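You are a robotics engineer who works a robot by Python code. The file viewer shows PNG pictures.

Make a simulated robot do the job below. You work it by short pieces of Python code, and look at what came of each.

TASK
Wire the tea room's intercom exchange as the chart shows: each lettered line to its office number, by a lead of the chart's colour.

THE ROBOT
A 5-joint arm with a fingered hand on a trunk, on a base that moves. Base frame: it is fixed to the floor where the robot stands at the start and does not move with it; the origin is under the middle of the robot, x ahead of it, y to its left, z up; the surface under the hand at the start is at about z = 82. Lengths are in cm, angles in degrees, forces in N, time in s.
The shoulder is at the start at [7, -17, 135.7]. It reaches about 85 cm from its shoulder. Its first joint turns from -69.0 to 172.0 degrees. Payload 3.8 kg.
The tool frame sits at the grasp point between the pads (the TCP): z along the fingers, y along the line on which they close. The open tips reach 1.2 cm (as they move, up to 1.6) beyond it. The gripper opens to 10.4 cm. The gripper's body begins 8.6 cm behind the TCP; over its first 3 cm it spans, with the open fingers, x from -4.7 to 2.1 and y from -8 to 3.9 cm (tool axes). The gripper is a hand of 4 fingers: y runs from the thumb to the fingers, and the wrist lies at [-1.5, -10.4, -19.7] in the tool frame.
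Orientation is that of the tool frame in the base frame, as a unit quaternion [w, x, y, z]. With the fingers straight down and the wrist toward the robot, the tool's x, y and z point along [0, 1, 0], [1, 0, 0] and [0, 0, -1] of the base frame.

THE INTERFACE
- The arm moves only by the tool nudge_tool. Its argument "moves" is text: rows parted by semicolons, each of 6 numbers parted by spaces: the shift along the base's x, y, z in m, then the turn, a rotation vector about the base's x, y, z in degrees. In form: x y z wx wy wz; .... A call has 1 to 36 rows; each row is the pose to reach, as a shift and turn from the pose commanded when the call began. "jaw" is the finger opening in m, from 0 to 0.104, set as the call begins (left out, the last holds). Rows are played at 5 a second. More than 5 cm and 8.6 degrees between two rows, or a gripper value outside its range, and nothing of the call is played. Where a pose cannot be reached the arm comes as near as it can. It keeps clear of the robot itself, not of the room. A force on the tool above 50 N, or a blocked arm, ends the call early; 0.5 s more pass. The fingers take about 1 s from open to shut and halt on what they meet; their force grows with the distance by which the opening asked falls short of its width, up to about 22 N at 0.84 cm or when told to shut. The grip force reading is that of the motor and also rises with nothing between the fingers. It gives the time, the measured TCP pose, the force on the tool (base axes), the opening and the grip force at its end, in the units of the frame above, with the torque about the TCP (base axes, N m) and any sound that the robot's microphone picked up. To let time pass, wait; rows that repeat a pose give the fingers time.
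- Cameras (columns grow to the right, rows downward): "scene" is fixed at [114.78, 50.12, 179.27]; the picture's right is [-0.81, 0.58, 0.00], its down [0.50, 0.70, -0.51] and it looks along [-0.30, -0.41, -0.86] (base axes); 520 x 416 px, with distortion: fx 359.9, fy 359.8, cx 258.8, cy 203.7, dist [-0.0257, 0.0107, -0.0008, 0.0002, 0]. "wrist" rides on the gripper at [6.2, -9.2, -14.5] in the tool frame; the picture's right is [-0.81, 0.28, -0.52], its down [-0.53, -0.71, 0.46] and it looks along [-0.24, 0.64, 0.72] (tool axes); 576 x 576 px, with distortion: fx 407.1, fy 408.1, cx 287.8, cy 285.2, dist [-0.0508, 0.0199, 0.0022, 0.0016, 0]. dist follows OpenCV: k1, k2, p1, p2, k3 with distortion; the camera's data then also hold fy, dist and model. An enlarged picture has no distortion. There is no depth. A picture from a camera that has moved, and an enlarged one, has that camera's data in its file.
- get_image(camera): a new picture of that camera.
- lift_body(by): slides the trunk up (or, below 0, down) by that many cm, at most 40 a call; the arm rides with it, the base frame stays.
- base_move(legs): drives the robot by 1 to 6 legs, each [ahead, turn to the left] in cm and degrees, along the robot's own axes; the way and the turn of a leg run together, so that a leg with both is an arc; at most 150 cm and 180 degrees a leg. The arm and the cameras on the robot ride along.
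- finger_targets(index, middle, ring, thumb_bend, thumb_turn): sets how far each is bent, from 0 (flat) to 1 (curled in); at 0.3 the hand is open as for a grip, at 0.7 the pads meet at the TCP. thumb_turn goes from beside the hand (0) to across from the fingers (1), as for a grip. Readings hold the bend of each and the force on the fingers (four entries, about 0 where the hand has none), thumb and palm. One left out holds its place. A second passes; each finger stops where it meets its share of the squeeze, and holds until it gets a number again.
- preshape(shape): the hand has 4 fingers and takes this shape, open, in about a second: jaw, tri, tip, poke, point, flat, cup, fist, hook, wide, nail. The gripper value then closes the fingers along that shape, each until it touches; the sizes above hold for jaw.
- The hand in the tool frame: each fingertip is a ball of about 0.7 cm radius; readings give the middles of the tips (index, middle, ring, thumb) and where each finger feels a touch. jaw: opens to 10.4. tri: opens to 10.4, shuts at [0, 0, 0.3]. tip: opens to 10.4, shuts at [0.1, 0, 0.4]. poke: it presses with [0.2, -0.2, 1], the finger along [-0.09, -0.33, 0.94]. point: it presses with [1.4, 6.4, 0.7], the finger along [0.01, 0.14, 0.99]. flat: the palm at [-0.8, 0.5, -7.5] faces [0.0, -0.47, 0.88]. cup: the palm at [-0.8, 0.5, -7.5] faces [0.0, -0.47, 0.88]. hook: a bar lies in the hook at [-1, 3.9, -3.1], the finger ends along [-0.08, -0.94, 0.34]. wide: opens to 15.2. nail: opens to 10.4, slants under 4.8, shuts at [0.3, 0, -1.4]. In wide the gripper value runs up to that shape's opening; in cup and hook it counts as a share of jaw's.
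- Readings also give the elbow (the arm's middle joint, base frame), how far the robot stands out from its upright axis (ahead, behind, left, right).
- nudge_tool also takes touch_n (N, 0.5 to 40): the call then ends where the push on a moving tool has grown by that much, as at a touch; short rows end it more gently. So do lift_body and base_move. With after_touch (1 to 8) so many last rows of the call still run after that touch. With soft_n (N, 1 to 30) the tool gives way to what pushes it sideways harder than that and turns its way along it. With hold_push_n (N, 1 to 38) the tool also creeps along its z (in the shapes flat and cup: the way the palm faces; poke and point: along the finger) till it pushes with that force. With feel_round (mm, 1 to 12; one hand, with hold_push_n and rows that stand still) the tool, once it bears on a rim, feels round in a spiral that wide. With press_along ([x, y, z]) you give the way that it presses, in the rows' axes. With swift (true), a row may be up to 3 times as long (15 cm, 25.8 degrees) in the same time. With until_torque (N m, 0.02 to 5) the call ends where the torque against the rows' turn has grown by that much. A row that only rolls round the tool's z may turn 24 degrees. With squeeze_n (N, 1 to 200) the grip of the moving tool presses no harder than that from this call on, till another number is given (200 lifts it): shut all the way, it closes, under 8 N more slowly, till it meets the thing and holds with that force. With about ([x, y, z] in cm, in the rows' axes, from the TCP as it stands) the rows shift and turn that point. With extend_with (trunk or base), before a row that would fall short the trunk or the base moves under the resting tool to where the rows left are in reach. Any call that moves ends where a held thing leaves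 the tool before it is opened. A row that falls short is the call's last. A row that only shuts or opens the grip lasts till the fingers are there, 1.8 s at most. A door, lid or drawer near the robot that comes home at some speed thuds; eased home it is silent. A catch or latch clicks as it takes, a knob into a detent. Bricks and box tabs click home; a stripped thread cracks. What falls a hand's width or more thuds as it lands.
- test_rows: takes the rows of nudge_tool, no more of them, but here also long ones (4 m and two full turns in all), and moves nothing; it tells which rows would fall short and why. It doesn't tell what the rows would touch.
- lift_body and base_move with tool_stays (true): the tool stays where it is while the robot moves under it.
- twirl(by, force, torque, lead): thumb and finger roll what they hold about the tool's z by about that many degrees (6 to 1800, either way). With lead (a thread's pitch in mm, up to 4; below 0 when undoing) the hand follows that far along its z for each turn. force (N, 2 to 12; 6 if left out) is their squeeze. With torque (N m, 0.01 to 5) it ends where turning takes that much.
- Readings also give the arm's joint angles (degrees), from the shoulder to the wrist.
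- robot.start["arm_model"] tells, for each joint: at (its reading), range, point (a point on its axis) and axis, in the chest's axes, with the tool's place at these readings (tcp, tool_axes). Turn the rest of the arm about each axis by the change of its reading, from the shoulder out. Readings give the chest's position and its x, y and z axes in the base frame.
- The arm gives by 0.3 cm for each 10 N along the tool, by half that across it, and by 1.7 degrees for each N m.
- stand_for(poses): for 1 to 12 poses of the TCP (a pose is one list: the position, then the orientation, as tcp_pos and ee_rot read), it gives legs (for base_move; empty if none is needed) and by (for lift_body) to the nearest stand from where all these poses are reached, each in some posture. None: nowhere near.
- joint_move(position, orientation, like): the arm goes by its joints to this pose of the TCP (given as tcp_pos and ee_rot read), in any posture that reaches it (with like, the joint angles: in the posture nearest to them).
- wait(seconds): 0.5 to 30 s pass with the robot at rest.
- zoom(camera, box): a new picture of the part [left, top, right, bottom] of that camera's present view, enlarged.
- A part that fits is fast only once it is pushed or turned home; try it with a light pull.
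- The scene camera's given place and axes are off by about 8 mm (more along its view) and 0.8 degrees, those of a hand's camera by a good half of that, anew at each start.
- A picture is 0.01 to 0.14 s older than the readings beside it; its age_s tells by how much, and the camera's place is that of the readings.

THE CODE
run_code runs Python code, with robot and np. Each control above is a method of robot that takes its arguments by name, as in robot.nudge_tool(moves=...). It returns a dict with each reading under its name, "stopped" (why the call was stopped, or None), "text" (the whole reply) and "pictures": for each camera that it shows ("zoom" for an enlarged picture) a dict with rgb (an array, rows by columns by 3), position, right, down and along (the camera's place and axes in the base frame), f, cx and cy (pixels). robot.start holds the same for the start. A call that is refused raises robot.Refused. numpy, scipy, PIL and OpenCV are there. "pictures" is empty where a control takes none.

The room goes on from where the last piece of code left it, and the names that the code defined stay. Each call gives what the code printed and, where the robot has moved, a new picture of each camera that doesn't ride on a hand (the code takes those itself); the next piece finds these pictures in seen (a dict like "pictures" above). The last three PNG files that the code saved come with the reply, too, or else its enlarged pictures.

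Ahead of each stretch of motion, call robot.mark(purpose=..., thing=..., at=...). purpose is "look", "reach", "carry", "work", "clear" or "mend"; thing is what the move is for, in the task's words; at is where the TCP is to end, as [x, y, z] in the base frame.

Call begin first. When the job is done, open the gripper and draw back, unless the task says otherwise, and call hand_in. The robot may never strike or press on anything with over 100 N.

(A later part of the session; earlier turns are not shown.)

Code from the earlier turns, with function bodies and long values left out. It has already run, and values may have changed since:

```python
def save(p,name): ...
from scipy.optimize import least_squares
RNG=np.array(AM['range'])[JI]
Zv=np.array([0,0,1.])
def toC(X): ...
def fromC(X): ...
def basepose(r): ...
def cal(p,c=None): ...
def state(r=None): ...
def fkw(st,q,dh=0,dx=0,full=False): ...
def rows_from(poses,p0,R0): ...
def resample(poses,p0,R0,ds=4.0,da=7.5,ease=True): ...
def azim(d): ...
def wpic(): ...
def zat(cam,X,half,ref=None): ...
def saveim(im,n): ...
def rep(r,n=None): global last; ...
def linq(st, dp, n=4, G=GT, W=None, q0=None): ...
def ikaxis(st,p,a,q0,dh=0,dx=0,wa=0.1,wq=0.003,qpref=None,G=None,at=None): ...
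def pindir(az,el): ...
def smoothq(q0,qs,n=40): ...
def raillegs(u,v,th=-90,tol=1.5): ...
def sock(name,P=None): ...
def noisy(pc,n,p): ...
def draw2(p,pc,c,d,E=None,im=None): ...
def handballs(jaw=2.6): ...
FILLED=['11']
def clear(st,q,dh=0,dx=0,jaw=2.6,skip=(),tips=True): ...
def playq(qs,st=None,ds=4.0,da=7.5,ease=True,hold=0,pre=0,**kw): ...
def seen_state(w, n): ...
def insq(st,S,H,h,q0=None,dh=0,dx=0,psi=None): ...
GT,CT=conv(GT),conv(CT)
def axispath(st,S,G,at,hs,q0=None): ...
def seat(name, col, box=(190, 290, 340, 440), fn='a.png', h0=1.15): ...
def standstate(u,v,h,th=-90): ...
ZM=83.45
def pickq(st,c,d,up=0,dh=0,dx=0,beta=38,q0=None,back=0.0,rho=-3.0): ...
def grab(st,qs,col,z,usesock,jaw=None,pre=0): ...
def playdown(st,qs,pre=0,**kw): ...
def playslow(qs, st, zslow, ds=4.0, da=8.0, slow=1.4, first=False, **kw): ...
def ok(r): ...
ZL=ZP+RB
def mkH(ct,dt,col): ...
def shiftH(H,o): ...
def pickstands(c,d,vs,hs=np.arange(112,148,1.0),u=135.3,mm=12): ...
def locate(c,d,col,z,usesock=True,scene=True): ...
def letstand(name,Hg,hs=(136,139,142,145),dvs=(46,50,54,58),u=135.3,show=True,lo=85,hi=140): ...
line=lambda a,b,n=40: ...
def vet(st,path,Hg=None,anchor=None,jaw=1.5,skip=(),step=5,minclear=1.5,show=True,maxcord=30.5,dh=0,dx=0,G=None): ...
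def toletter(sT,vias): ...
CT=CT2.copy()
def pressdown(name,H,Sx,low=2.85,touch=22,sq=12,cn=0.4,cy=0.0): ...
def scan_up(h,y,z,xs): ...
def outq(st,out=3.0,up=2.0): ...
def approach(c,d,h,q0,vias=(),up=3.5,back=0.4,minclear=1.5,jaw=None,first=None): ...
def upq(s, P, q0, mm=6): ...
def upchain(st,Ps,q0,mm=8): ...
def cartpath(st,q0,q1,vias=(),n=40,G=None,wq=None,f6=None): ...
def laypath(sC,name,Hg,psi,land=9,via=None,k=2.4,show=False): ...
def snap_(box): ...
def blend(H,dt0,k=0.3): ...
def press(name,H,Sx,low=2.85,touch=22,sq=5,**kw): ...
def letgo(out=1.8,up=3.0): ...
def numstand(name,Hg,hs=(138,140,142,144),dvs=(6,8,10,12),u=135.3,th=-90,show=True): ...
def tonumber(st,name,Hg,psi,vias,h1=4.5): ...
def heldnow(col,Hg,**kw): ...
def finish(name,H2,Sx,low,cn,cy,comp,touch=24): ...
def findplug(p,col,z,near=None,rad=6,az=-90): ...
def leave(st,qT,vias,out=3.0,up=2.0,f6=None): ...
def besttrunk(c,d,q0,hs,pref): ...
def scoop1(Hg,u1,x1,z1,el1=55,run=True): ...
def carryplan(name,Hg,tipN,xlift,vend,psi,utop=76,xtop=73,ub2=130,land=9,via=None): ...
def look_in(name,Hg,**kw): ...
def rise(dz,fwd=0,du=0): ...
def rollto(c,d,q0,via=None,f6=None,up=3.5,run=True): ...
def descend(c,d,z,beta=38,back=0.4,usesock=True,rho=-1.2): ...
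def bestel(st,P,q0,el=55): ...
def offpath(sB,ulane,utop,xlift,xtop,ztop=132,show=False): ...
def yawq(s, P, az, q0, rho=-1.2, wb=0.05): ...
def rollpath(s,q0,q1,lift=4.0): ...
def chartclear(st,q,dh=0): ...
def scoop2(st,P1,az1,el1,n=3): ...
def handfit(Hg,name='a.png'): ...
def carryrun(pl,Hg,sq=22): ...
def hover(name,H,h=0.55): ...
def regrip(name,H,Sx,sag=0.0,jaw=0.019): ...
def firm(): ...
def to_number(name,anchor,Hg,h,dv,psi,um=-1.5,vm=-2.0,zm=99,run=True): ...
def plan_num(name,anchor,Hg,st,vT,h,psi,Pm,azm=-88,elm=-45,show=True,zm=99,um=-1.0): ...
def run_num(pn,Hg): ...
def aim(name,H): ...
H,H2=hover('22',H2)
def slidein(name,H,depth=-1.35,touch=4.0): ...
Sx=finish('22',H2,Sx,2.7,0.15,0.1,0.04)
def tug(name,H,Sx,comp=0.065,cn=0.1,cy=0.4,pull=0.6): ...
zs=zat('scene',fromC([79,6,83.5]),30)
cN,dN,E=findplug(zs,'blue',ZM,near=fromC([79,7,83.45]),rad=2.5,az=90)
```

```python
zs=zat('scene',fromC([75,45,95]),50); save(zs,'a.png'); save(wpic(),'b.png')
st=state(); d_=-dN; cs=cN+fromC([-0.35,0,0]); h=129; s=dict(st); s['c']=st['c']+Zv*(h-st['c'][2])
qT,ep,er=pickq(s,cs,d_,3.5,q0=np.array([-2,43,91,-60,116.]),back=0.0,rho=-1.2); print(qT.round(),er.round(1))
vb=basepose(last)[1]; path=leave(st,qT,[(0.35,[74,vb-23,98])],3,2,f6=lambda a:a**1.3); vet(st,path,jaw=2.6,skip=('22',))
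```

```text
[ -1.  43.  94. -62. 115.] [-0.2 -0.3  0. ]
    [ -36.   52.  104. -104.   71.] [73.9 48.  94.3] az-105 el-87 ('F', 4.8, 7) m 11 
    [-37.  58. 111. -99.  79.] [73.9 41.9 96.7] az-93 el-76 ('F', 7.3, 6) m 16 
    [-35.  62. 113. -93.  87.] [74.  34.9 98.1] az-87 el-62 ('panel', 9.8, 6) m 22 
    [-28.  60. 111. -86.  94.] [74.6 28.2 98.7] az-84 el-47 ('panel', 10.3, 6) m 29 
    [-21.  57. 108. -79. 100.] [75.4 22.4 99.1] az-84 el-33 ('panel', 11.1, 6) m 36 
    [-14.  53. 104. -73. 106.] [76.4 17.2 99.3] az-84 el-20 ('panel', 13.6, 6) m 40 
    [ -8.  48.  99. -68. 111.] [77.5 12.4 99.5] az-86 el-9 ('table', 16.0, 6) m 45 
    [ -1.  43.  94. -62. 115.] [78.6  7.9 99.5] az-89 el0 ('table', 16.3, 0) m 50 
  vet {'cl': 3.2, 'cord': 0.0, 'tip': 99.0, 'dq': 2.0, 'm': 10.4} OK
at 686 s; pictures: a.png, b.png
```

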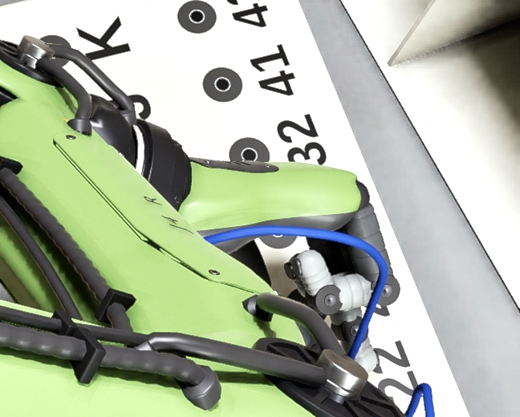

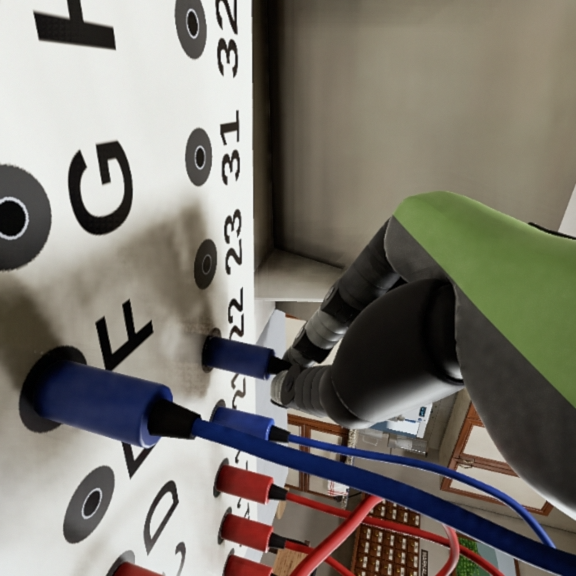

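```python
path=leave(st,qT,[(0.33,[74,vb-23,96])],3.5,1.2,f6=lambda a:a**1.3); assert vet(st,path,jaw=2.6,skip=('22',),show=False)
robot.mark(purpose='clear',thing='blue lead, plug in office 22',at=list(np.round(fkw(st,path[-1])[0],1)))
r=playq(path,st,pre=2,jaw=0.021,squeeze_n=8)
robot.mark(purpose='mend',thing='last blue lead, parting it from the yellow lead',at=list(np.round(cN,1)))
r=robot.lift_body(by=round(h-basepose(last)[3],1)); rep(r)
w=wpic(); zw=zat('wrist',cN,90,w); pw=noisy(cal(zw),np.zeros(6),zw); saveim(draw2(zw,pw,cN,dN),'a.png'); save(w,'b.png')
```

```text
vet {'cl': 3.5, 'cord': 0.0, 'tip': 99.0, 'dq': 1.8, 'm': 11.5} OK
[17] t=690.7 stop=None tcpC=[ 78.99   8.15 100.34] F=[0.5, 0.3, -0.4] M=[-0.02, 0.02, -0.02] w=2.41 g=0.0 q=[ -1.3  42.9  94.  -63.1 115.2] base=[130.1  59.  -90.5 141.5]
   ['finger forces: [0.0, 0.0, 0.0, 0.1, 0.0, 0.0]']
   miss [ 0.28 -0.05  0.1 ] [ 0.2  -0.15 -0.04]
[None] t=692.7 stop=None tcpC=[79.09  8.42 87.97] F=[0.1, 0.1, 0.8] M=[0.04, 0.02, -0.01] w=2.41 g=0.1 q=[ -1.6  42.9  94.  -62.9 115.5] base=[130.3  59.  -90.5 129.2]
   ['finger forces: [0.0, 0.0, 0.0, 0.1, 0.1, 0.0]']
at 693 s; pictures: scene, a.png, b.png
```

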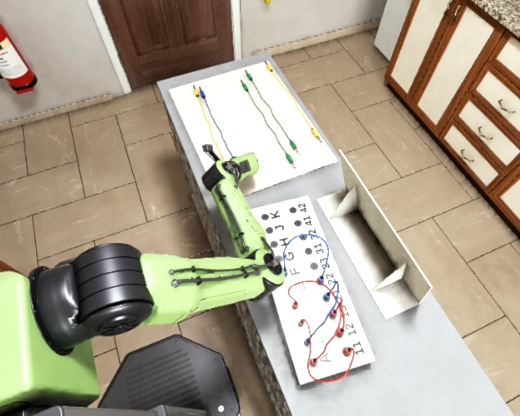

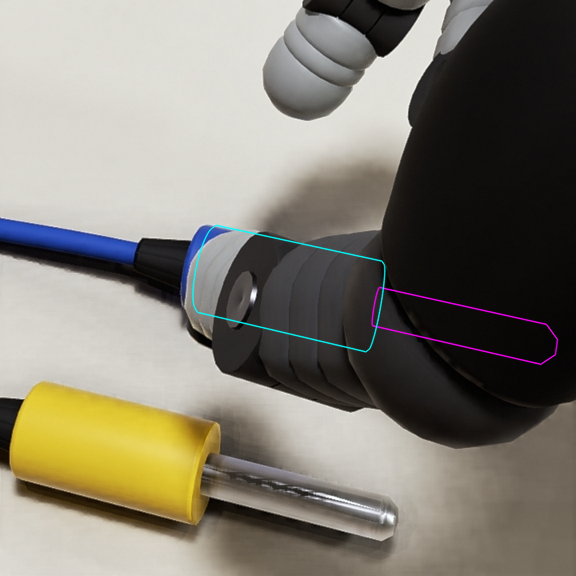

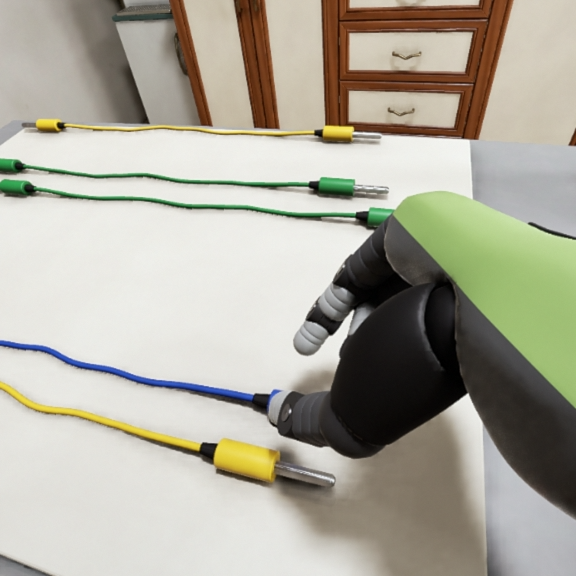

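```python
zs=zat('scene',fromC([62,7,83.5]),30); cG,dG,E=findplug(zs,'green',ZM,near=fromC([63.5,9,83.45]),rad=2.5,az=90)
cs=cN+fromC([-0.5,-0.1,0]); st,qs,e=descend(cs,-dN,ZM,back=0.0,usesock=False,rho=-0.8)
cT=fromC([69,13.3,ZM]); qE,ey,ro,b=yawq(st,cT+Zv*0.3,-80,qs[-1],wb=0.05); print(qE.round(),ey,ro,b,clear(st,qE,tips=False))
p,R=fkw(st,qE); hb=handballs(2.6); X=toC(p+hb[:,:3]@R.T); G_=np.array([toC(cG+dG*a) for a in np.linspace(-2.5,4.4,8)])
print('to green',(np.linalg.norm(X[:,None]-G_[None],axis=2).min(1)-hb[:,3]-0.73).round(1).min())
```

```text
found [62.04 10.45 83.45] az 87.6 [69, 65, 44, 31, 28]
  from 3.67 side 0.53 [ -2.  41.  86. -52. 111.] roll -1.0 yaw 3.9 pitch -0.4 ('table', 0.9, 13) margin 58
[-15.  55.  74. -20. 131.] -0.30395755171833577 -0.3839969294288612 47.69755092675867 ('table', 0.6, 13)
to green 2.6
at 693 s; pictures: 885_zoom.png
```

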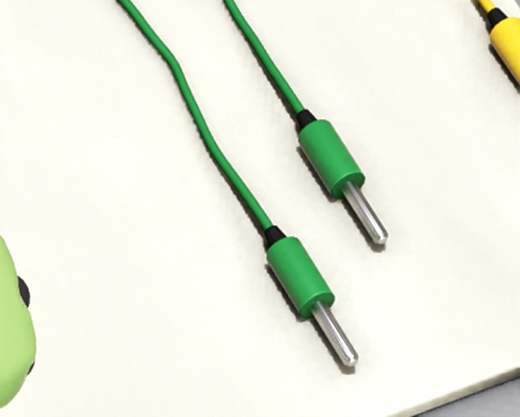

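```python
r=playdown(st,qs); assert r['stopped']; s=state(); print((s['p']+s['R']@GT)[2]-ZM)
r=playq(linq(s,[0,0,-0.1],1),s,ds=0.2,ease=False,hold=4,jaw=0.0,squeeze_n=12); print(r['fingertips']); ok(r)
st=state(); p,R=fkw(st,st['q']); P0=p+R@GT; q=st['q']; path=[]
for f,up in ((0,1.0),(0.3,1.6),(0.7,1.6),(1,1.1),(1,0.35)):
    q,ey,ro,b=yawq(st,P0+(cT-P0)*f*np.array([1,1,0])+Zv*up,-88,q,wb=0.1); path.append(q); print(q.round(),round(ey,1),round(ro,1),round(b),clear(st,q,tips=False))
r=playq(smoothq(st['q'],path),st,ds=2.2); print(r['fingertips'])
save(wpic(),'b.png'); save(zat('scene',fromC([78,-12,83.5]),75),'a.png')
```

```text
[18] t=696.4 stop=stopped in row 16: the force on the tool changed by as much as was asked; the commanded pose now lies on the row's line, as far along as the tool got tcpC=[78.53  8.08 84.04] F=[-0.6, 0.1, 2.1] M=[0.02, 0.01, 0.0] w=1.72 g=3.7 q=[ -1.5  40.7  85.8 -51.8 111.1] base=[130.3  59.  -90.5 129.2]
   ['finger forces: [2.2, 0.0, 0.1, 0.1, 1.9, 0.0]', 'touch: [[-0.1, 0.9, 0.61], -, -, [-0.13, -0.9, 0.53]]', "stopped in row 16: the force on the tool changed by as much as was asked; the commanded pose now lies on the row's line, as far along as the tool got"]
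-0.1766335274274553
[5] t=697.6 stop=None tcpC=[78.53  8.07 84.03] F=[-0.8, -0.1, 3.8] M=[-0.01, 0.03, 0.03] w=1.57 g=11.4 q=[ -1.4  40.7  85.7 -51.7 111.1] base=[130.3  59.  -90.5 129.2]
   ['mean force: [-0.82, 0.02, 3.15]', 'finger forces: [11.5, 0.1, 0.1, 0.0, 10.0, 0.0]', 'touch: [[0.06, 0.76, 0.52], -, -, [-0.04, -0.68, 0.28]]']
   miss [-0.05 -0.01  0.15] [-0.03  0.08 -0.07]
[[0.04, 1.17, 0.35], [-0.77, -0.19, -5.92], [-2.48, -0.4, -6.67], [0.11, -1.18, 0.14]]
[ -1.  41.  88. -56. 113.] 0.2 -1.6 37 ('table', 1.9, 13)
[ -5.  46.  87. -52. 119.] -0.4 -0.3 40 ('table', 2.4, 13)
[-11.  51.  84. -43. 127.] -0.6 0.5 42 ('table', 2.2, 13)
[-13.  54.  80. -37. 131.] -0.5 0.6 43 ('table', 1.6, 13)
[-12.  53.  79. -36. 129.] -0.5 0.5 43 ('table', 0.9, 13)
[7] t=699.4 stop=None tcpC=[69.01 13.86 84.06] F=[-0.3, -0.1, 0.7] M=[-0.01, -0.01, -0.01] w=1.21 g=5.5 q=[-12.4  52.7  78.5 -36.2 129.6] base=[130.2  59.  -90.5 129.2]
   ['finger forces: [3.7, 0.0, 0.0, 0.0, 3.8, 0.1]', 'touch: [[-0.04, 0.84, 0.37], -, -, [-0.03, -0.68, 0.43]]']
   miss [-0.09  0.18 -0.28] [ 0.02 -0.24 -0.2 ]
[[0.15, 1.32, 0.41], [-0.77, -0.19, -5.92], [-2.48, -0.4, -6.67], [0.11, -1.36, 0.35]]
at 699 s; pictures: scene, b.png, a.png
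```

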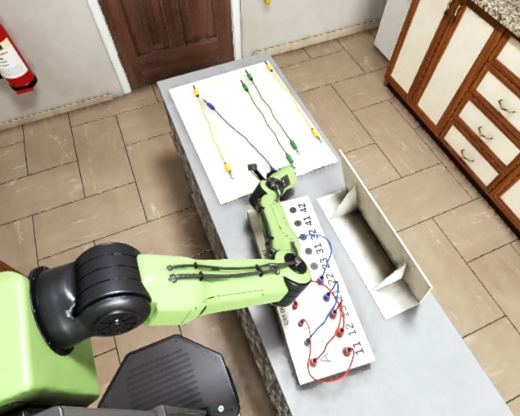

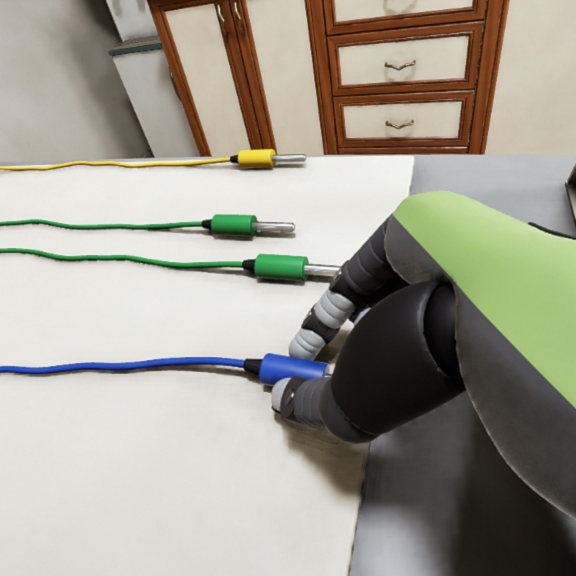

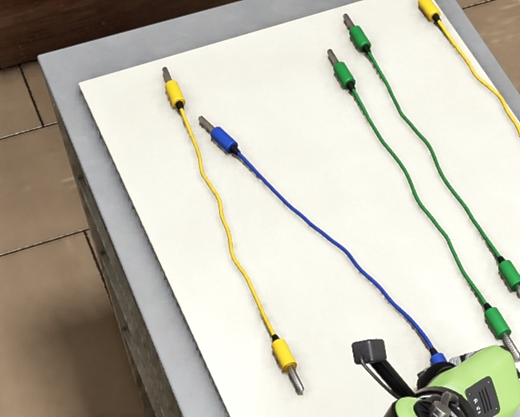

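```python
zs=zat('scene',fromC([78,-24,83.5]),25); c,d,E=findplug(zs,'blue',ZM,near=fromC([77.3,-23,83.45]),rad=3.5,az=-75); saveim(draw2(zs,cal(zs),c,d),'a.png')
pickstands(c,d,np.arange(12,36,2.0),u=130.2)
```

```text
found [ 78.27 -22.85  83.45] az -72.4 [100, 100, 44, 34, 34]
   v18 h133 (129-147) m39 q[-27.  53.  90. -30. 126.]
   v20 h141 (124-147) m54 q[-12.  39.  68. -18. 108.]
   v22 h146 (140-147) m45 q[ 0. 32. 47. -7. 98.]
   v24 h146 (144-147) m40 q[ 5. 31. 42. -6. 96.]
at 699 s; pictures: a.png
```

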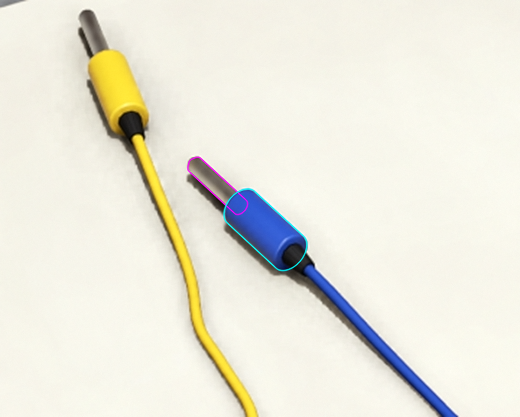

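```python
robot.mark(purpose='reach',thing='blue lead for line H',at=list(np.round(c,1)))
st=state(); r=playq(linq(st,[0,0,1.0],1),st,ds=1.0,ease=False,pre=2,jaw=0.023,squeeze_n=8)
r=robot.lift_body(by=6); rep(r)
r=robot.base_move(legs=raillegs(130.2,19)); rep(r)
zs=zat('scene',c,25)
st=state(); h=st['c'][2]; approach(c,d,h,[-20,46,80,-25,118])
c3,d3=locate(c,d,'blue',ZM,usesock=False); save(wpic(),'b.png')
st,qs,e=descend(c3+fromC([-0.15,0,0]),d3,ZM,usesock=False,rho=-0.8)
```

```text
[3] t=701.1 stop=None tcpC=[68.94 13.91 85.26] F=[-0.2, -0.4, 0.2] M=[-0.03, 0.0, 0.02] w=2.3 g=0.1 q=[-13.4  54.1  80.5 -37.6 130.9] base=[130.2  59.  -90.5 129.2]
   ['finger forces: [0.1, 0.1, 0.0, 0.0, 0.1, 0.0]']
   miss [-0.07  0.14  0.09] [ 0.16 -0.06  0.06]
[None] t=702.4 stop=None tcpC=[68.92 13.84 91.16] F=[0.0, -0.6, -0.2] M=[-0.01, 0.01, 0.03] w=2.3 g=0.1 q=[-13.6  54.3  80.7 -37.7 131.1] base=[130.2  59.  -90.5 135.1]
   ['finger forces: [0.1, 0.0, 0.0, 0.1, 0.0, 0.0]']
[None] t=705.1 stop=None tcpC=[ 68.94 -26.12  91.21] F=[-0.1, 0.1, -0.3] M=[-0.03, 0.01, 0.04] w=2.3 g=0.1 q=[-13.6  54.3  80.7 -37.8 131.2] base=[129.9  19.3 -90.2 135.1]
   ['finger forces: [0.0, 0.1, 0.1, 0.0, 0.1, 0.0]']
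  pre-pick [-27.  55.  92. -32. 126.] [ 0.  0. -0.]
  vet {'cl': 3.7, 'cord': 0.0, 'tip': 99.0, 'dq': 0.3, 'm': 39.4} OK
[4] t=706.4 stop=None tcpC=[ 78.04 -22.24  87.55] F=[0.6, 1.0, 0.2] M=[0.02, -0.03, 0.01] w=2.3 g=0.0 q=[-26.7  54.8  92.2 -31.8 126.7] base=[129.9  19.1 -90.2 135.1]
   ['finger forces: [0.1, 0.0, 0.0, 0.0, 0.0, 0.0]']
   miss [-0.09 -0.1  -0.16] [-0.24 -0.13 -0.04]
  scores [77, 76, 76, 76, 48, 35, 34, 26, 22]
  fit: edges [array([28,  9, 14,  5])] cost 0.9 dims 
  moved by [ 0.07 -0.07  0.  ] 0.1 now [ 78.33 -22.92  83.45] -72.3
  from 3.32 side 0.07 [-22.  48.  84. -26. 118.] roll -1.0 yaw 1.6 pitch -0.4 ('table', 0.9, 13) margin 44
at 706 s; pictures: scene, a.png, b.png
```

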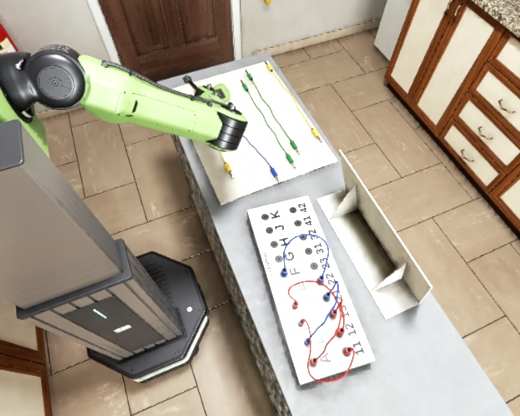

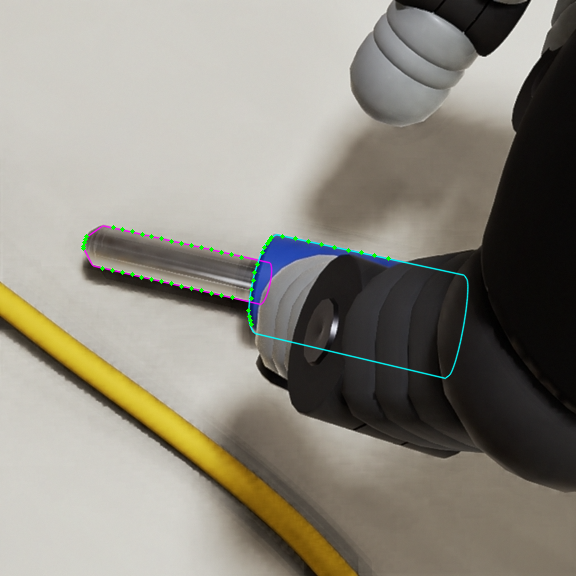

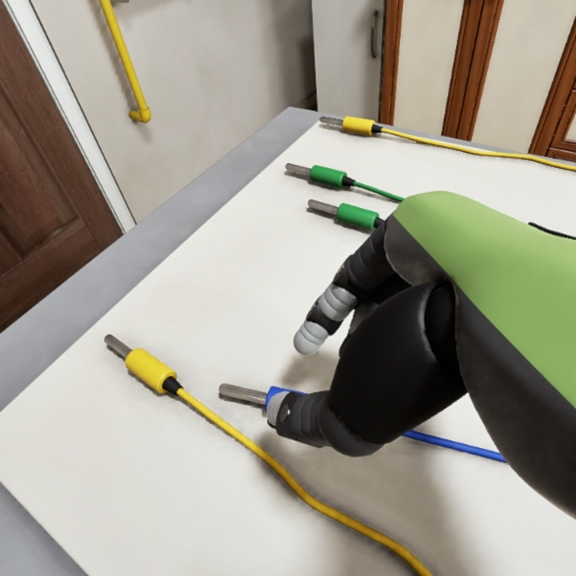

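```python
ct,dt=grab(st,qs,'blue',ZM,False)
Hg=mkH(ct,dt,'blue'); st=state()
def scoop2(st,P1,az1,el1,n=3,lift=2.0):
    p,R=fkw(st,st['q']); P0=toC(p+R@GT); a0=toC(R@Hg['dt']); az0=azim(a0); qs=[linq(st,[0,0,lift],1)[0] if lift else st['q']]
    for f in np.linspace(0,1,n+1)[1:]:
        P=P0+(np.array(P1)-P0)*f
        def fn(q):
            p,R=fkw(st,q); return np.r_[(p+R@GT-fromC(P))*3,(R@Hg['dt']-pindir(az0+(az1-az0)*min(1,f*1.5),el1*f))*1.2,(q-qs[-1])*0.002]
        lo=RNG[:,0]+8; hi=RNG[:,1]-8; lo[2]=14; hi[1]=78
        qs.append(least_squares(fn,np.clip(qs[-1],lo+0.1,hi-0.1),bounds=(lo,hi)).x)
    return smoothq(st['q'],qs if lift else qs[1:])
vb=basepose(last)[1]; p1=scoop2(st,[74,vb-53,102],-85,48); vet(st,p1,Hg,step=8,minclear=0)
letstand('H',Hg,hs=(135,),dvs=(42,44,46,48,50,54),u=130)
```

```text
[17] t=710.0 stop=stopped in row 16: the force on the tool changed by as much as was asked; the commanded pose now lies on the row's line, as far along as the tool got tcpC=[ 78.06 -22.2   84.13] F=[-0.2, 0.3, -0.5] M=[-0.02, 0.03, 0.03] w=2.4 g=0.1 q=[-22.   48.3  84.4 -26.1 117.2] base=[129.9  19.2 -90.2 135.1]
   ['finger forces: [0.5, 0.1, 0.1, 0.0, 0.1, 0.1]', 'touch: [[-0.5, 1.92, 1.04], -, -, -]', "stopped in row 16: the force on the tool changed by as much as was asked; the commanded pose now lies on the row's line, as far along as the tool got"]
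[[0.0, 1.9, 0.42], [-0.88, -0.33, -4.71], [-2.55, -0.7, -5.62], [0.11, -1.98, 0.29]]
  grip point over the axis -0.09 rho -1.0
[5] t=711.4 stop=None tcpC=[ 78.07 -22.21  84.1 ] F=[0.1, -0.6, 3.2] M=[-0.01, 0.0, -0.01] w=1.15 g=7.6 q=[-22.   48.2  84.3 -25.9 117.2] base=[129.9  19.1 -90.2 135.2]
   ['mean force: [0.57, 0.06, 2.67]', 'finger forces: [7.6, 0.0, 0.1, 0.1, 7.5, 0.1]', 'touch: [[0.04, 0.9, 0.53], -, -, [0.0, -0.66, 0.51]]']
   miss [0.01 0.05 0.06] [-0.02 -0.14  0.12]
[[0.07, 1.29, 0.31], [-0.94, -0.29, -5.12], [-2.55, -0.77, -5.96], [0.15, -1.22, 0.29]] contacts outward [0.19 0.27]
  scores [85, 85, 85, 85, 50, 49, 37, 31, 24, 20]
  fit: edges [array([28, 14, 14,  5])] cost 1.2 dims 
  in hand [0.22 0.11 0.99] [ 0.8  -0.02  0.6 ] angle 36.8 height 0.02 0.013
  depth -0.11
    [-24.  53.  88. -27. 128.] [ 77.3 -24.   87. ] az-72 el6 ('table', 3.8, 0) m 42  tip0.7
    [-22.  56.  85. -19. 144.] [ 76.4 -27.1  90.7] az-79 el19 ('table', 6.5, 13) m 28  tip5.4
    [-21.  59.  82. -10. 159.] [ 75.4 -29.6  94.8] az-85 el29 ('table', 9.6, 13) m 13  tip10.4
    [-17.  59.  77.   1. 163.] [ 75.1 -31.5  97.9] az-84 el37 ('table', 11.9, 13) m 9  tip14.0
    [-10.  57.  68.  15. 164.] [ 74.  -33.9 102. ] az-84 el48 ('table', 14.9, 16) m 8  tip18.7
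  vet {'cl': 0.8, 'cord': 0.0, 'tip': -2.7, 'dq': 2.1, 'm': 8.0} OK
   (135, 84.1, 128.0, 35, 0.0, ('F', 2.2, 9), array([-23.,  52.,  94., -13.,  -9.]))
   (135, 86.1, 120.0, 43, 0.0, ('F', 2.5, 9), array([-16.,  46.,  94., -21., -13.]))
   (135, 88.1, 116.0, 45, 0.0, ('F', 2.8, 9), array([-10.,  42.,  92., -26., -16.]))
   (135, 92.1, 112.0, 51, 0.0, ('panel', 3.0, 1), array([ -0.,  36.,  85., -30., -23.]))
at 711 s; pictures: scene, b.png
```

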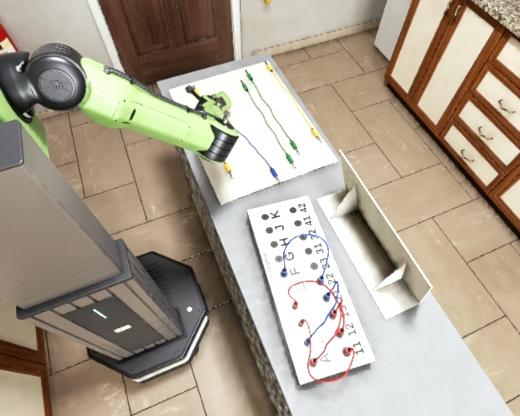

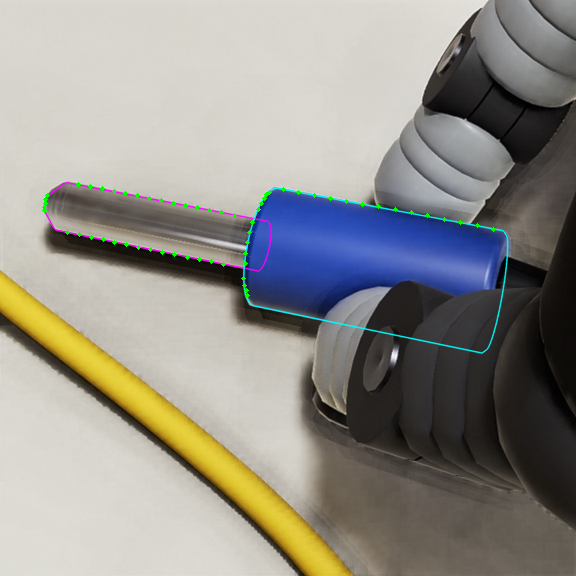

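```python
robot.mark(purpose='carry',thing='blue lead, plug for line H',at=list(np.round(sock('H')+Zv*7,1)))
Hg=mkH(np.array([0.28,0.0,0.85]),dt,'blue')
r=playq(p1,st,ds=3.5,squeeze_n=20); ok(r); print(r['fingertips'])
H3=handfit(Hg,'b.png')
zs=zat('scene',fromC([71,-3,83.5]),40); save(zs,'a.png')
cN,dN,E=findplug(zs,'blue',ZM,near=fromC([70.5,-3,83.45]),rad=7,az=90); tipN=toC(cN+dN*4.4); print(tipN)
```

```text
[10] t=714.0 stop=None tcpC=[ 73.78 -33.13 101.93] F=[-0.1, -0.3, -0.1] M=[0.0, 0.0, -0.01] w=1.08 g=8.7 q=[ -9.9  57.1  68.1  14.9 163.7] base=[130.   19.2 -90.2 135. ]
   ['finger forces: [8.0, 0.0, 0.0, 0.0, 7.6, 0.0]', 'touch: [[0.03, 0.79, 0.39], -, -, [-0.03, -0.61, 0.43]]']
   miss [ 0.15  0.08 -0.33] [0.08 0.14 0.06]
[[0.07, 1.29, 0.31], [-0.9, -0.19, -5.79], [-2.46, -0.41, -6.61], [0.15, -1.22, 0.29]]
  in hand [0.22 0.   0.84] [0.77 0.01 0.63] depth -0.25
  found [71.36 -3.36 83.45] az 93.9 [88, 53, 35, 35, 28]
[71.05  1.03 83.45]
at 714 s; pictures: scene, b.png, a.png
```

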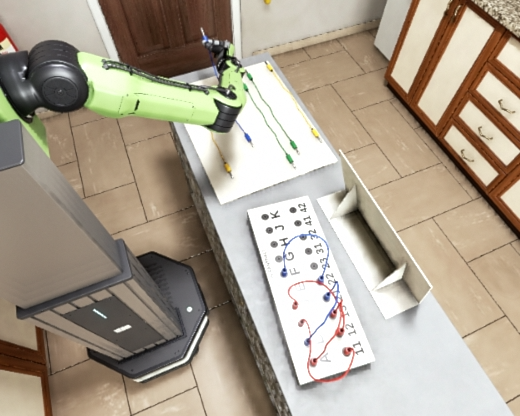

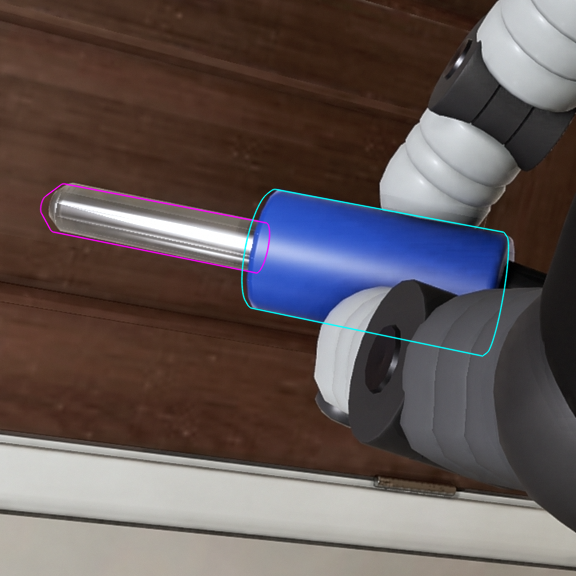

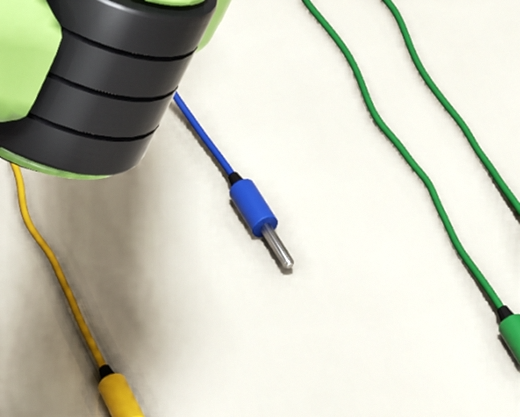

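```python
Hg=mkH(np.array([0.24,-0.02,0.83]),np.array([0.79,0.0,0.61]),'blue')
s=standstate(130,85,135)
for u in (73,76):
  for x in (72,74,76,78,80):
    q,e,el=upq(s,[u,85-x,127.5],np.array([45,40,40,30,148.]),8); print(u,x,q.round(),round(e,1),round(el))
```

```text
73 72 [ 58.  36.  14.  43. 135.] 0.0 89
73 74 [ 60.  35.  14.  37. 133.] 0.0 85
73 76 [ 62.  33.  14.  30. 130.] 0.0 81
73 78 [ 65.  32.  14.  22. 127.] 0.0 75
73 80 [ 68.  31.  14.  12. 124.] 0.0 68
76 72 [ 50.  36.  29.  38. 141.] 0.0 90
76 74 [ 59.  33.  14.  43. 133.] 0.0 89
76 76 [ 61.  32.  14.  36. 131.] 0.0 85
76 78 [ 63.  31.  14.  29. 128.] 0.0 80
76 80 [ 66.  30.  14.  21. 125.] 0.0 74
at 714 s; pictures: none, as the robot has not moved
```

```python
def upq(s,P,q0,mm=6):
    def f(q):
        p,R=fkw(s,q); return np.r_[(p+R@GT-fromC(P))*3,(R@Hg['dt']-Zv)*0.6,(q-q0)*0.0003]
    lo=RNG[:,0]+mm; hi=RNG[:,1]-mm; lo[2]=27; hi[1]=80
    x=least_squares(f,np.clip(q0,lo+0.1,hi-0.1),bounds=(lo,hi)).x; p,R=fkw(s,x)
    return x,np.linalg.norm(p+R@GT-fromC(P)),np.degrees(np.arcsin(min((R@Hg['dt'])[2],1)))
def offpath(sB,ulane,utop,xlift,xtop,ztop=132,show=False):
    vb=toC(sB['c'])[1]; du=utop-ulane; p,R=fkw(sB,sB['q']); P0=toC(p+R@GT); vl=vb-xlift; q=sB['q']; qs=[]; zl=min(126.5,ztop-2.2)
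    Ps=[[ulane,P0[1]+(vl-P0[1])*0.45,P0[2]+(zl-P0[2])*0.4],[ulane,vl+0.25*(P0[1]-vl),zl-6],[ulane+0.2,vl,zl],[ulane+0.15*du,vl-0.17*(xtop-xlift),zl+(ztop-zl)*0.72],[ulane+0.55*du,vl-0.6*(xtop-xlift),ztop],[utop,vb-xtop,ztop]]
    el0=np.degrees(np.arcsin((R@Hg['dt'])[2]))
    for k,P in enumerate(Ps):
        if k<2:
            el=el0+(88-el0)*(0.35,0.7)[k]
            def f(x):
                p,R=fkw(sB,x); return np.r_[(p+R@GT-fromC(P))*3,((R@Hg['dt'])[2]-np.sin(np.radians(el)))*3,(x-q)*0.002]
            lo=RNG[:,0]+8; hi=RNG[:,1]-8; lo[2]=27; hi[1]=80
            q=least_squares(f,np.clip(q,lo+0.1,hi-0.1),bounds=(lo,hi)).x; el=np.degrees(np.arcsin((fkw(sB,q)[1]@Hg['dt'])[2]))
        else:
            q,e,el=upq(sB,P,q,8); assert e<0.3,(P,e)
        qs.append(q)
        if show: print('   up',np.round(P,1),q.round(),round(el))
    return smoothq(sB['q'],qs)
def laypath(sC,name,Hg,psi,land=9,via=None,k=2.4,show=False):
    S=sock(name); Sc=toC(S); p,R=fkw(sC,sC['q']); P0=toC(p+R@GT); qs=[]; q=sC['q']; el0=np.degrees(np.arcsin((R@Hg['dt'])[2]))
    for dP,el in (([0,0.2*land,-4.5],min(88,el0+3)),([0.5,land,-14],62)):
        q,ep,ea=ikaxis(sC,fromC(P0+dP),pindir(-70,el),q,wa=0.03,wq=0.004,at=Hg['dt']); qs.append(q)
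    qa,ep,ea=insq(sC,S,Hg,2.2,psi=psi); qh=insq(sC,S,Hg,5.5,q0=qa)[0]; assert ea<1
    P1=P0+[0.5,land,-14]; via=via or [(0.45,[P1[0]+0.3*(Sc[0]-P1[0]),P1[1]+0.55*(Sc[1]-P1[1]),107])]
    return smoothq(sC['q'],qs+cartpath(sC,qs[-1],qh,via,n=8,f6=lambda a:1-(1-a)**k)+[qa],60)
def carryplan(name,Hg,tipN,xlift,vend,psi,utop=76,xtop=73,ub2=130,land=9,via=None,ztop=132,zland=None,show=True):
    st=state(); ub,vb,th,hb=basepose(last); vb2=tipN[1]+xlift
    sB=standstate(ub,vb2,hb,th); sB['q']=st['q']
    print('fold',[clear(standstate(ub,v,hb,th),st['q'])[:2] for v in np.linspace(vb,vb2,4)])
    path=offpath(sB,tipN[0],utop,xlift,xtop,ztop,show=show); g1=vet(sB,path,Hg,show=False)
    sC=standstate(ub2,vend,hb); sC['q']=path[-1]; pl=laypath(sC,name,Hg,psi,land=land,via=via); g2=vet(sC,pl,Hg,step=6,minclear=1.0,show=show)
    rear=fromC([utop,vend-xtop+8.9,ZM if ztop<130 else ZL]); L=[np.linalg.norm((lambda p,R:p+R@(Hg['ct']-4.5*Hg['dt']))(*fkw(sC,q))-rear)+4 for q in pl]
    print('  cord to the landed plug',np.round(L[5::6]))
    return dict(name=name,vb2=vb2,tipN=tipN,xlift=xlift,vend=vend,psi=psi,utop=utop,xtop=xtop,ub2=ub2,land=land,via=via,ztop=ztop,good=g1 and g2)
def carryrun(pl,Hg,sq=22):
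    name=pl['name']; zs_=pl['ztop']-8 if pl['ztop']>130 else 120
    r=robot.base_move(legs=[[round(basepose(last)[1]-pl['vb2'],1),0]]); rep(r); ok(r)
    st=state(); path=offpath(st,pl['tipN'][0],pl['utop'],pl['xlift'],pl['xtop'],pl['ztop']); r=playslow(path,st,zs_,slow=2.0,squeeze_n=sq); ok(r)
    if abs(pl['vend']-pl['vb2'])>1.5: r=robot.base_move(legs=raillegs(pl['ub2'],pl['vend'])); rep(r); ok(r)
    st=state(); p_=laypath(st,name,Hg,pl['psi'],land=pl['land'],via=pl['via']); assert vet(st,p_,Hg,show=False,minclear=0.8)
    r=playslow(p_,st,zs_,slow=2.2,da=8.3); ok(r); print(r['fingertips'])
plan=carryplan('H',Hg,tipN,64,85,122,utop=75,xtop=77.5,ztop=127.5,via=[(0.45,[77,25,104.5])])
```

```text
fold [('table', 14.7), ('table', 14.7), ('chart', 11.7), ('chart', 9.6)]
   up [ 71.1   7.1 111.2] [  5.  56.  59.  23. 164.] 61
   up [ 71.1   3.8 119.3] [ 19.  52.  52.  30. 164.] 75
   up [ 71.3   1.  125.3] [ 37.  45.  34.  45. 155.] 90
   up [ 71.6  -1.3 126.9] [ 41.  43.  34.  40. 151.] 90
   up [ 73.2  -7.1 127.5] [ 51.  37.  27.  34. 139.] 87
   up [ 75.  -12.5 127.5] [ 57.  32.  27.  19. 131.] 77
  vet {'cl': 8.0, 'cord': 0.0, 'tip': 20.0, 'dq': 2.9, 'm': 8.0} OK
    [ 56.  32.  17.  32. 125.] [ 75.3   9.3 122.6] az-79 el77 ('chart', 16.8, 18) m 15  tip40.4
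    [ 40.  36.  35.  25. 130.] [ 74.9  13.2 116.7] az-72 el70 ('chart', 12.4, 18) m 33  tip34.4
    [ 25.  41.  53.  15. 130.] [ 76.   16.9 113. ] az-65 el60 ('chart', 11.6, 16) m 42  tip30.3
    [ 17.  45.  65.   2. 114.] [ 76.1  18.8 110.4] az-55 el39 ('chart', 11.5, 16) m 58  tip26.7
    [ 10.  49.  76. -10.  97.] [ 76.4  21.3 107.7] az-52 el17 ('chart', 12.6, 16) m 68  tip22.4
    [  4.  52.  85. -21.  78.] [ 76.9  24.3 105. ] az-49 el-6 ('chart', 14.2, 13) m 59  tip17.7
    [ -2.  54.  92. -28.  57.] [ 77.5  27.9 102.4] az-46 el-30 ('panel', 13.7, 6) m 52  tip13.2
    [ -9.  56.  99. -33.  36.] [ 78.4  31.8 100.1] az-42 el-54 ('panel', 11.5, 6) m 45  tip9.3
    [-18.  60. 105. -35.  14.] [79.5 36.2 97.9] az-33 el-79 ('panel', 9.7, 6) m 39  tip6.2
    [-20.  55. 102. -29.  -4.] [80.  37.9 93.9] az-106 el-90 ('F', 5.9, 8) m 42  tip2.2
  vet {'cl': 5.9, 'cord': 0.0, 'tip': 2.2, 'dq': 4.2, 'm': 14.0} OK
  cord to the landed plug [40. 34. 30. 29. 29. 29. 29. 30. 32. 31.]
at 714 s; pictures: none, as the robot has not moved
```

```python
def laypath(sC,name,Hg,psi,land=9,via=None,k=2.4,show=False):
    S=sock(name); Sc=toC(S); p,R=fkw(sC,sC['q']); P0=toC(p+R@GT); qs=[]; q=sC['q']; el0=np.degrees(np.arcsin((R@Hg['dt'])[2]))
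    for dP,el in (([0,0.2*land,-4.5],min(88,el0-3)),([0.5,land,-14],62)):
        q,ep,ea=ikaxis(sC,fromC(P0+dP),pindir(-70,el),q,wa=0.03,wq=0.004,at=Hg['dt']); qs.append(q)
    qa,ep,ea=insq(sC,S,Hg,2.2,psi=psi); qh=insq(sC,S,Hg,5.5,q0=qa)[0]; assert ea<1
    P1=P0+[0.5,land,-14]; via=via or [(0.45,[P1[0]+0.3*(Sc[0]-P1[0]),P1[1]+0.55*(Sc[1]-P1[1]),107])]
    return smoothq(sC['q'],qs+cartpath(sC,qs[-1],qh,via,n=8,f6=lambda a:1-(1-a)**k)+[qa],60)
plan=carryplan('H',Hg,tipN,69,85,122,utop=75,xtop=77.5,ztop=127.5,via=[(0.45,[77,25,104.5])]); assert plan['good']
carryrun(plan,Hg,sq=20)
H,H2=look_in('H',Hg)
```

```text
fold [('table', 14.7), ('table', 14.7), ('chart', 10.6), ('chart', 9.1)]
   up [ 71.1   9.9 111.2] [  9.  52.  60.  15. 164.] 61
   up [ 71.1   5.  119.3] [ 26.  47.  49.  23. 158.] 74
   up [ 71.3   1.  125.3] [ 47.  40.  27.  38. 144.] 87
   up [ 71.6  -0.4 126.9] [ 50.  39.  27.  35. 142.] 87
   up [ 73.2  -4.1 127.5] [ 54.  35.  27.  28. 136.] 83
   up [ 75.   -7.5 127.5] [ 57.  32.  27.  19. 131.] 77
  vet {'cl': 7.5, 'cord': 0.0, 'tip': 19.9, 'dq': 2.6, 'm': 8.0} OK
    [ 45.  35.  30.  24. 126.] [ 74.5  11.3 118. ] az-73 el70 ('chart', 13.5, 18) m 28  tip35.7
    [ 29.  39.  48.  18. 132.] [ 75.6  15.7 113.8] az-69 el64 ('chart', 11.9, 18) m 40  tip31.3
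    [ 21.  43.  60.   7. 123.] [ 76.1  17.8 111.7] az-59 el50 ('chart', 11.4, 16) m 49  tip28.6
    [ 14.  47.  70.  -4. 107.] [ 76.2  19.9 109.2] az-54 el30 ('chart', 11.9, 16) m 65  tip24.8
    [  8.  50.  79. -15.  91.] [ 76.6  22.4 106.7] az-51 el9 ('chart', 13.3, 16) m 65  tip20.6
    [  2.  53.  87. -24.  72.] [ 77.1  25.4 104.2] az-49 el-13 ('chart', 14.6, 13) m 57  tip16.3
    [ -4.  55.  94. -30.  53.] [ 77.7  28.7 101.9] az-45 el-36 ('panel', 13.2, 6) m 50  tip12.2
    [-10.  57. 100. -33.  32.] [78.5 32.4 99.7] az-41 el-58 ('panel', 11.2, 6) m 44  tip8.7
    [-19.  60. 106. -35.  12.] [79.7 36.6 97.7] az-31 el-81 ('F', 9.5, 7) m 38  tip6.0
    [-20.  55. 102. -29.  -4.] [80.  37.9 93.9] az-106 el-90 ('F', 5.9, 8) m 42  tip2.2
  vet {'cl': 5.9, 'cord': 0.0, 'tip': 2.2, 'dq': 3.5, 'm': 23.7} OK
  cord to the landed plug [35. 31. 30. 29. 29. 29. 30. 31. 32. 31.]
[None] t=716.8 stop=None tcpC=[ 73.99  19.23 102.02] F=[-0.3, 0.6, 0.2] M=[-0.01, -0.01, -0.01] w=1.08 g=9.1 q=[ -9.9  57.   68.1  14.8 163.6] base=[130.2  71.2 -90.5 135. ]
   ['finger forces: [7.9, 0.0, 0.0, 0.0, 7.6, 0.0]', 'touch: [[0.02, 0.82, 0.37], -, -, [0.04, -0.57, 0.41]]']
[16] t=721.1 stop=None tcpC=[ 74.84  -5.81 127.24] F=[0.7, -0.1, -0.1] M=[0.02, -0.01, -0.02] w=0.92 g=9.2 q=[ 56.7  32.3  28.3  17.2 131.4] base=[130.2  70.8 -90.5 135. ]
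   ['finger forces: [7.6, 0.1, 0.1, 0.0, 7.4, 0.0]', 'touch: [[-0.01, 0.7, 0.39], -, -, [-0.01, -0.72, 0.4]]']
[None] t=723.2 stop=None tcpC=[ 74.72   8.59 127.25] F=[-0.1, -0.2, -0.9] M=[0.0, 0.01, 0.0] w=0.92 g=8.7 q=[ 57.   32.3  27.7  17.8 131.3] base=[130.2  85.1 -90.6 135.1]
   ['finger forces: [7.5, 0.0, 0.0, 0.0, 7.3, 0.1]', 'touch: [[-0.03, 0.69, 0.45], -, -, [-0.05, -0.68, 0.37]]']
  vet {'cl': 6.0, 'cord': 0.0, 'tip': 2.2, 'dq': 3.8, 'm': 23.9} OK
[29] t=730.2 stop=None tcpC=[80.82 38.47 94.31] F=[0.0, 1.2, 0.1] M=[0.02, -0.01, -0.01] w=1.11 g=9.0 q=[-17.6  51.8 102.7 -33.1  -5.9] base=[130.4  85.2 -90.6 135.1]
   ['finger forces: [8.1, 0.0, 0.1, 0.1, 8.0, 0.1]', 'touch: [[0.11, 0.73, 0.35], -, -, [0.07, -0.73, 0.47]]']
[[0.1, 1.18, 0.24], [-0.79, -0.25, -5.91], [-2.46, -0.41, -6.61], [0.15, -1.22, 0.29]]
  sockets ['41', '42', 'G', 'H', 'J', 'K'] noise [ 0.08  0.24 -0.09 -0.1   0.02  0.16] max res 0.018
  scores [86, 83, 83, 83, 83, 82, 40, 38, 32, 28]
  fit: edges [array([27, 15, 15,  5])] cost 2.8 dims 
  in hand [ 0.25 -0.09  0.78] [0.77 0.07 0.64] angle 39.6
  tip - socket [0.46 0.06 2.17] [ 0.   -0.07 -1.  ]
    -0.35 69 31 [0.63 0.34 2.14] [ 0.04 -0.   -1.  ] [ 0.26 -0.05  0.82]
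    0 66 33 [0.62 0.33 2.13] [ 0.04  0.   -1.  ] [ 0.25 -0.04  0.83]
    0.35 75 30 [ 0.39 -0.03  2.12] [ 0.   -0.07 -1.  ] [ 0.22 -0.01  0.89]
  tip - socket [ 0.39 -0.03  2.12] [ 0.   -0.07 -1.  ] [ 0.22 -0.01  0.89] [0.77 0.06 0.63]
at 730 s; pictures: scene, a.png, b.png, c.png
```

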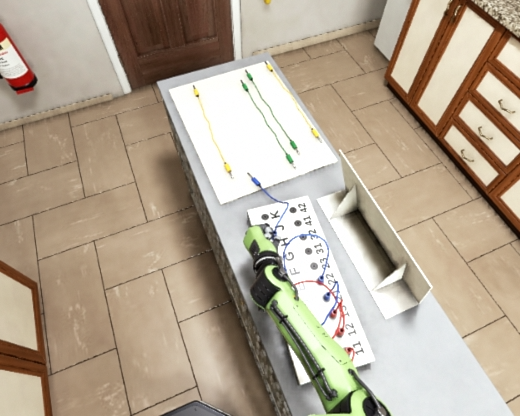

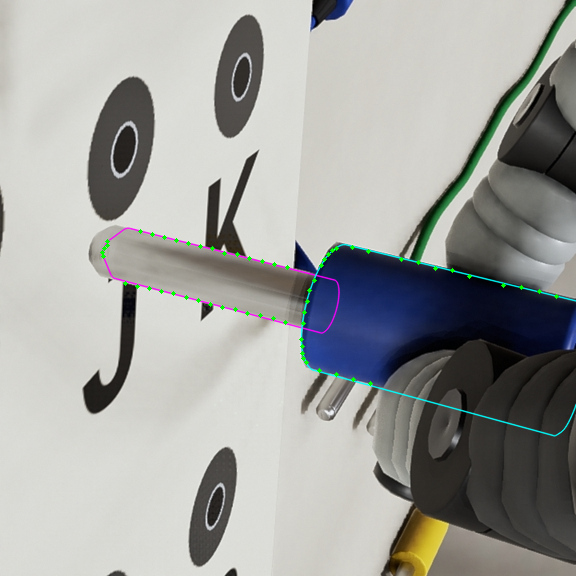

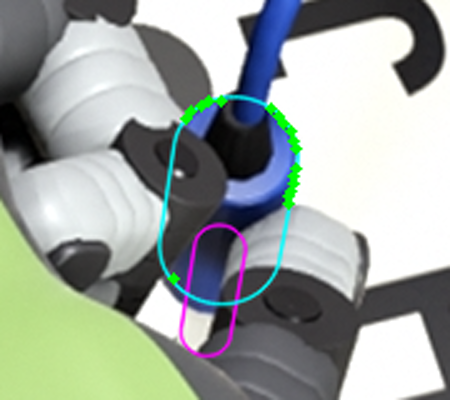

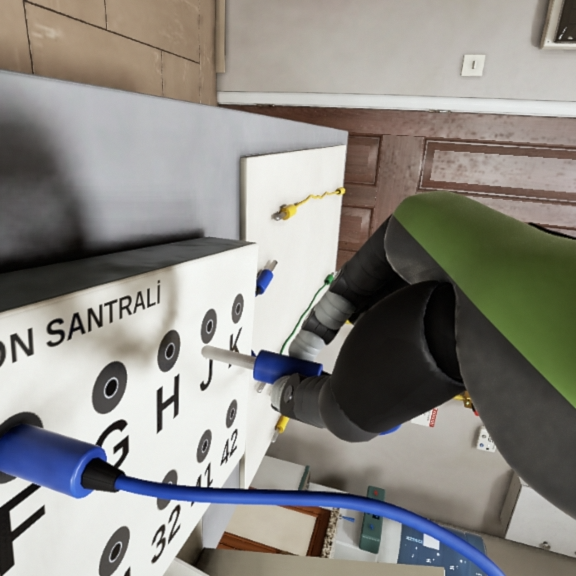

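```python
H,H2=look_in('H',Hg,tip=(89,251))
```

```text
sockets ['41', '42', 'G', 'H', 'J', 'K'] noise [ 0.08  0.24 -0.09 -0.11  0.02  0.16] max res 0.019
  scores [84, 84, 84, 84, 83, 46, 40, 39, 36, 34]
  fit: edges [array([28, 15, 15,  5])] cost 3.1 dims 
  in hand [ 0.26 -0.09  0.78] [0.81 0.03 0.58] angle 35.5
  tip - socket [0.66 0.37 2.16] [ 0.05 -0.01 -1.  ]
    -0.35 70 33 [0.62 0.32 2.14] [ 0.04 -0.   -1.  ] [ 0.26 -0.05  0.82]
    0 68 33 [0.61 0.3  2.13] [ 0.04 -0.01 -1.  ] [ 0.25 -0.04  0.84]
    0.35 68 35 [0.61 0.3  2.13] [ 0.04 -0.   -1.  ] [ 0.25 -0.04  0.83]
  tip - socket [0.61 0.3  2.13] [ 0.04 -0.   -1.  ] [ 0.25 -0.04  0.83] [0.81 0.02 0.59]
at 730 s; pictures: a.png, b.png, c.png
```

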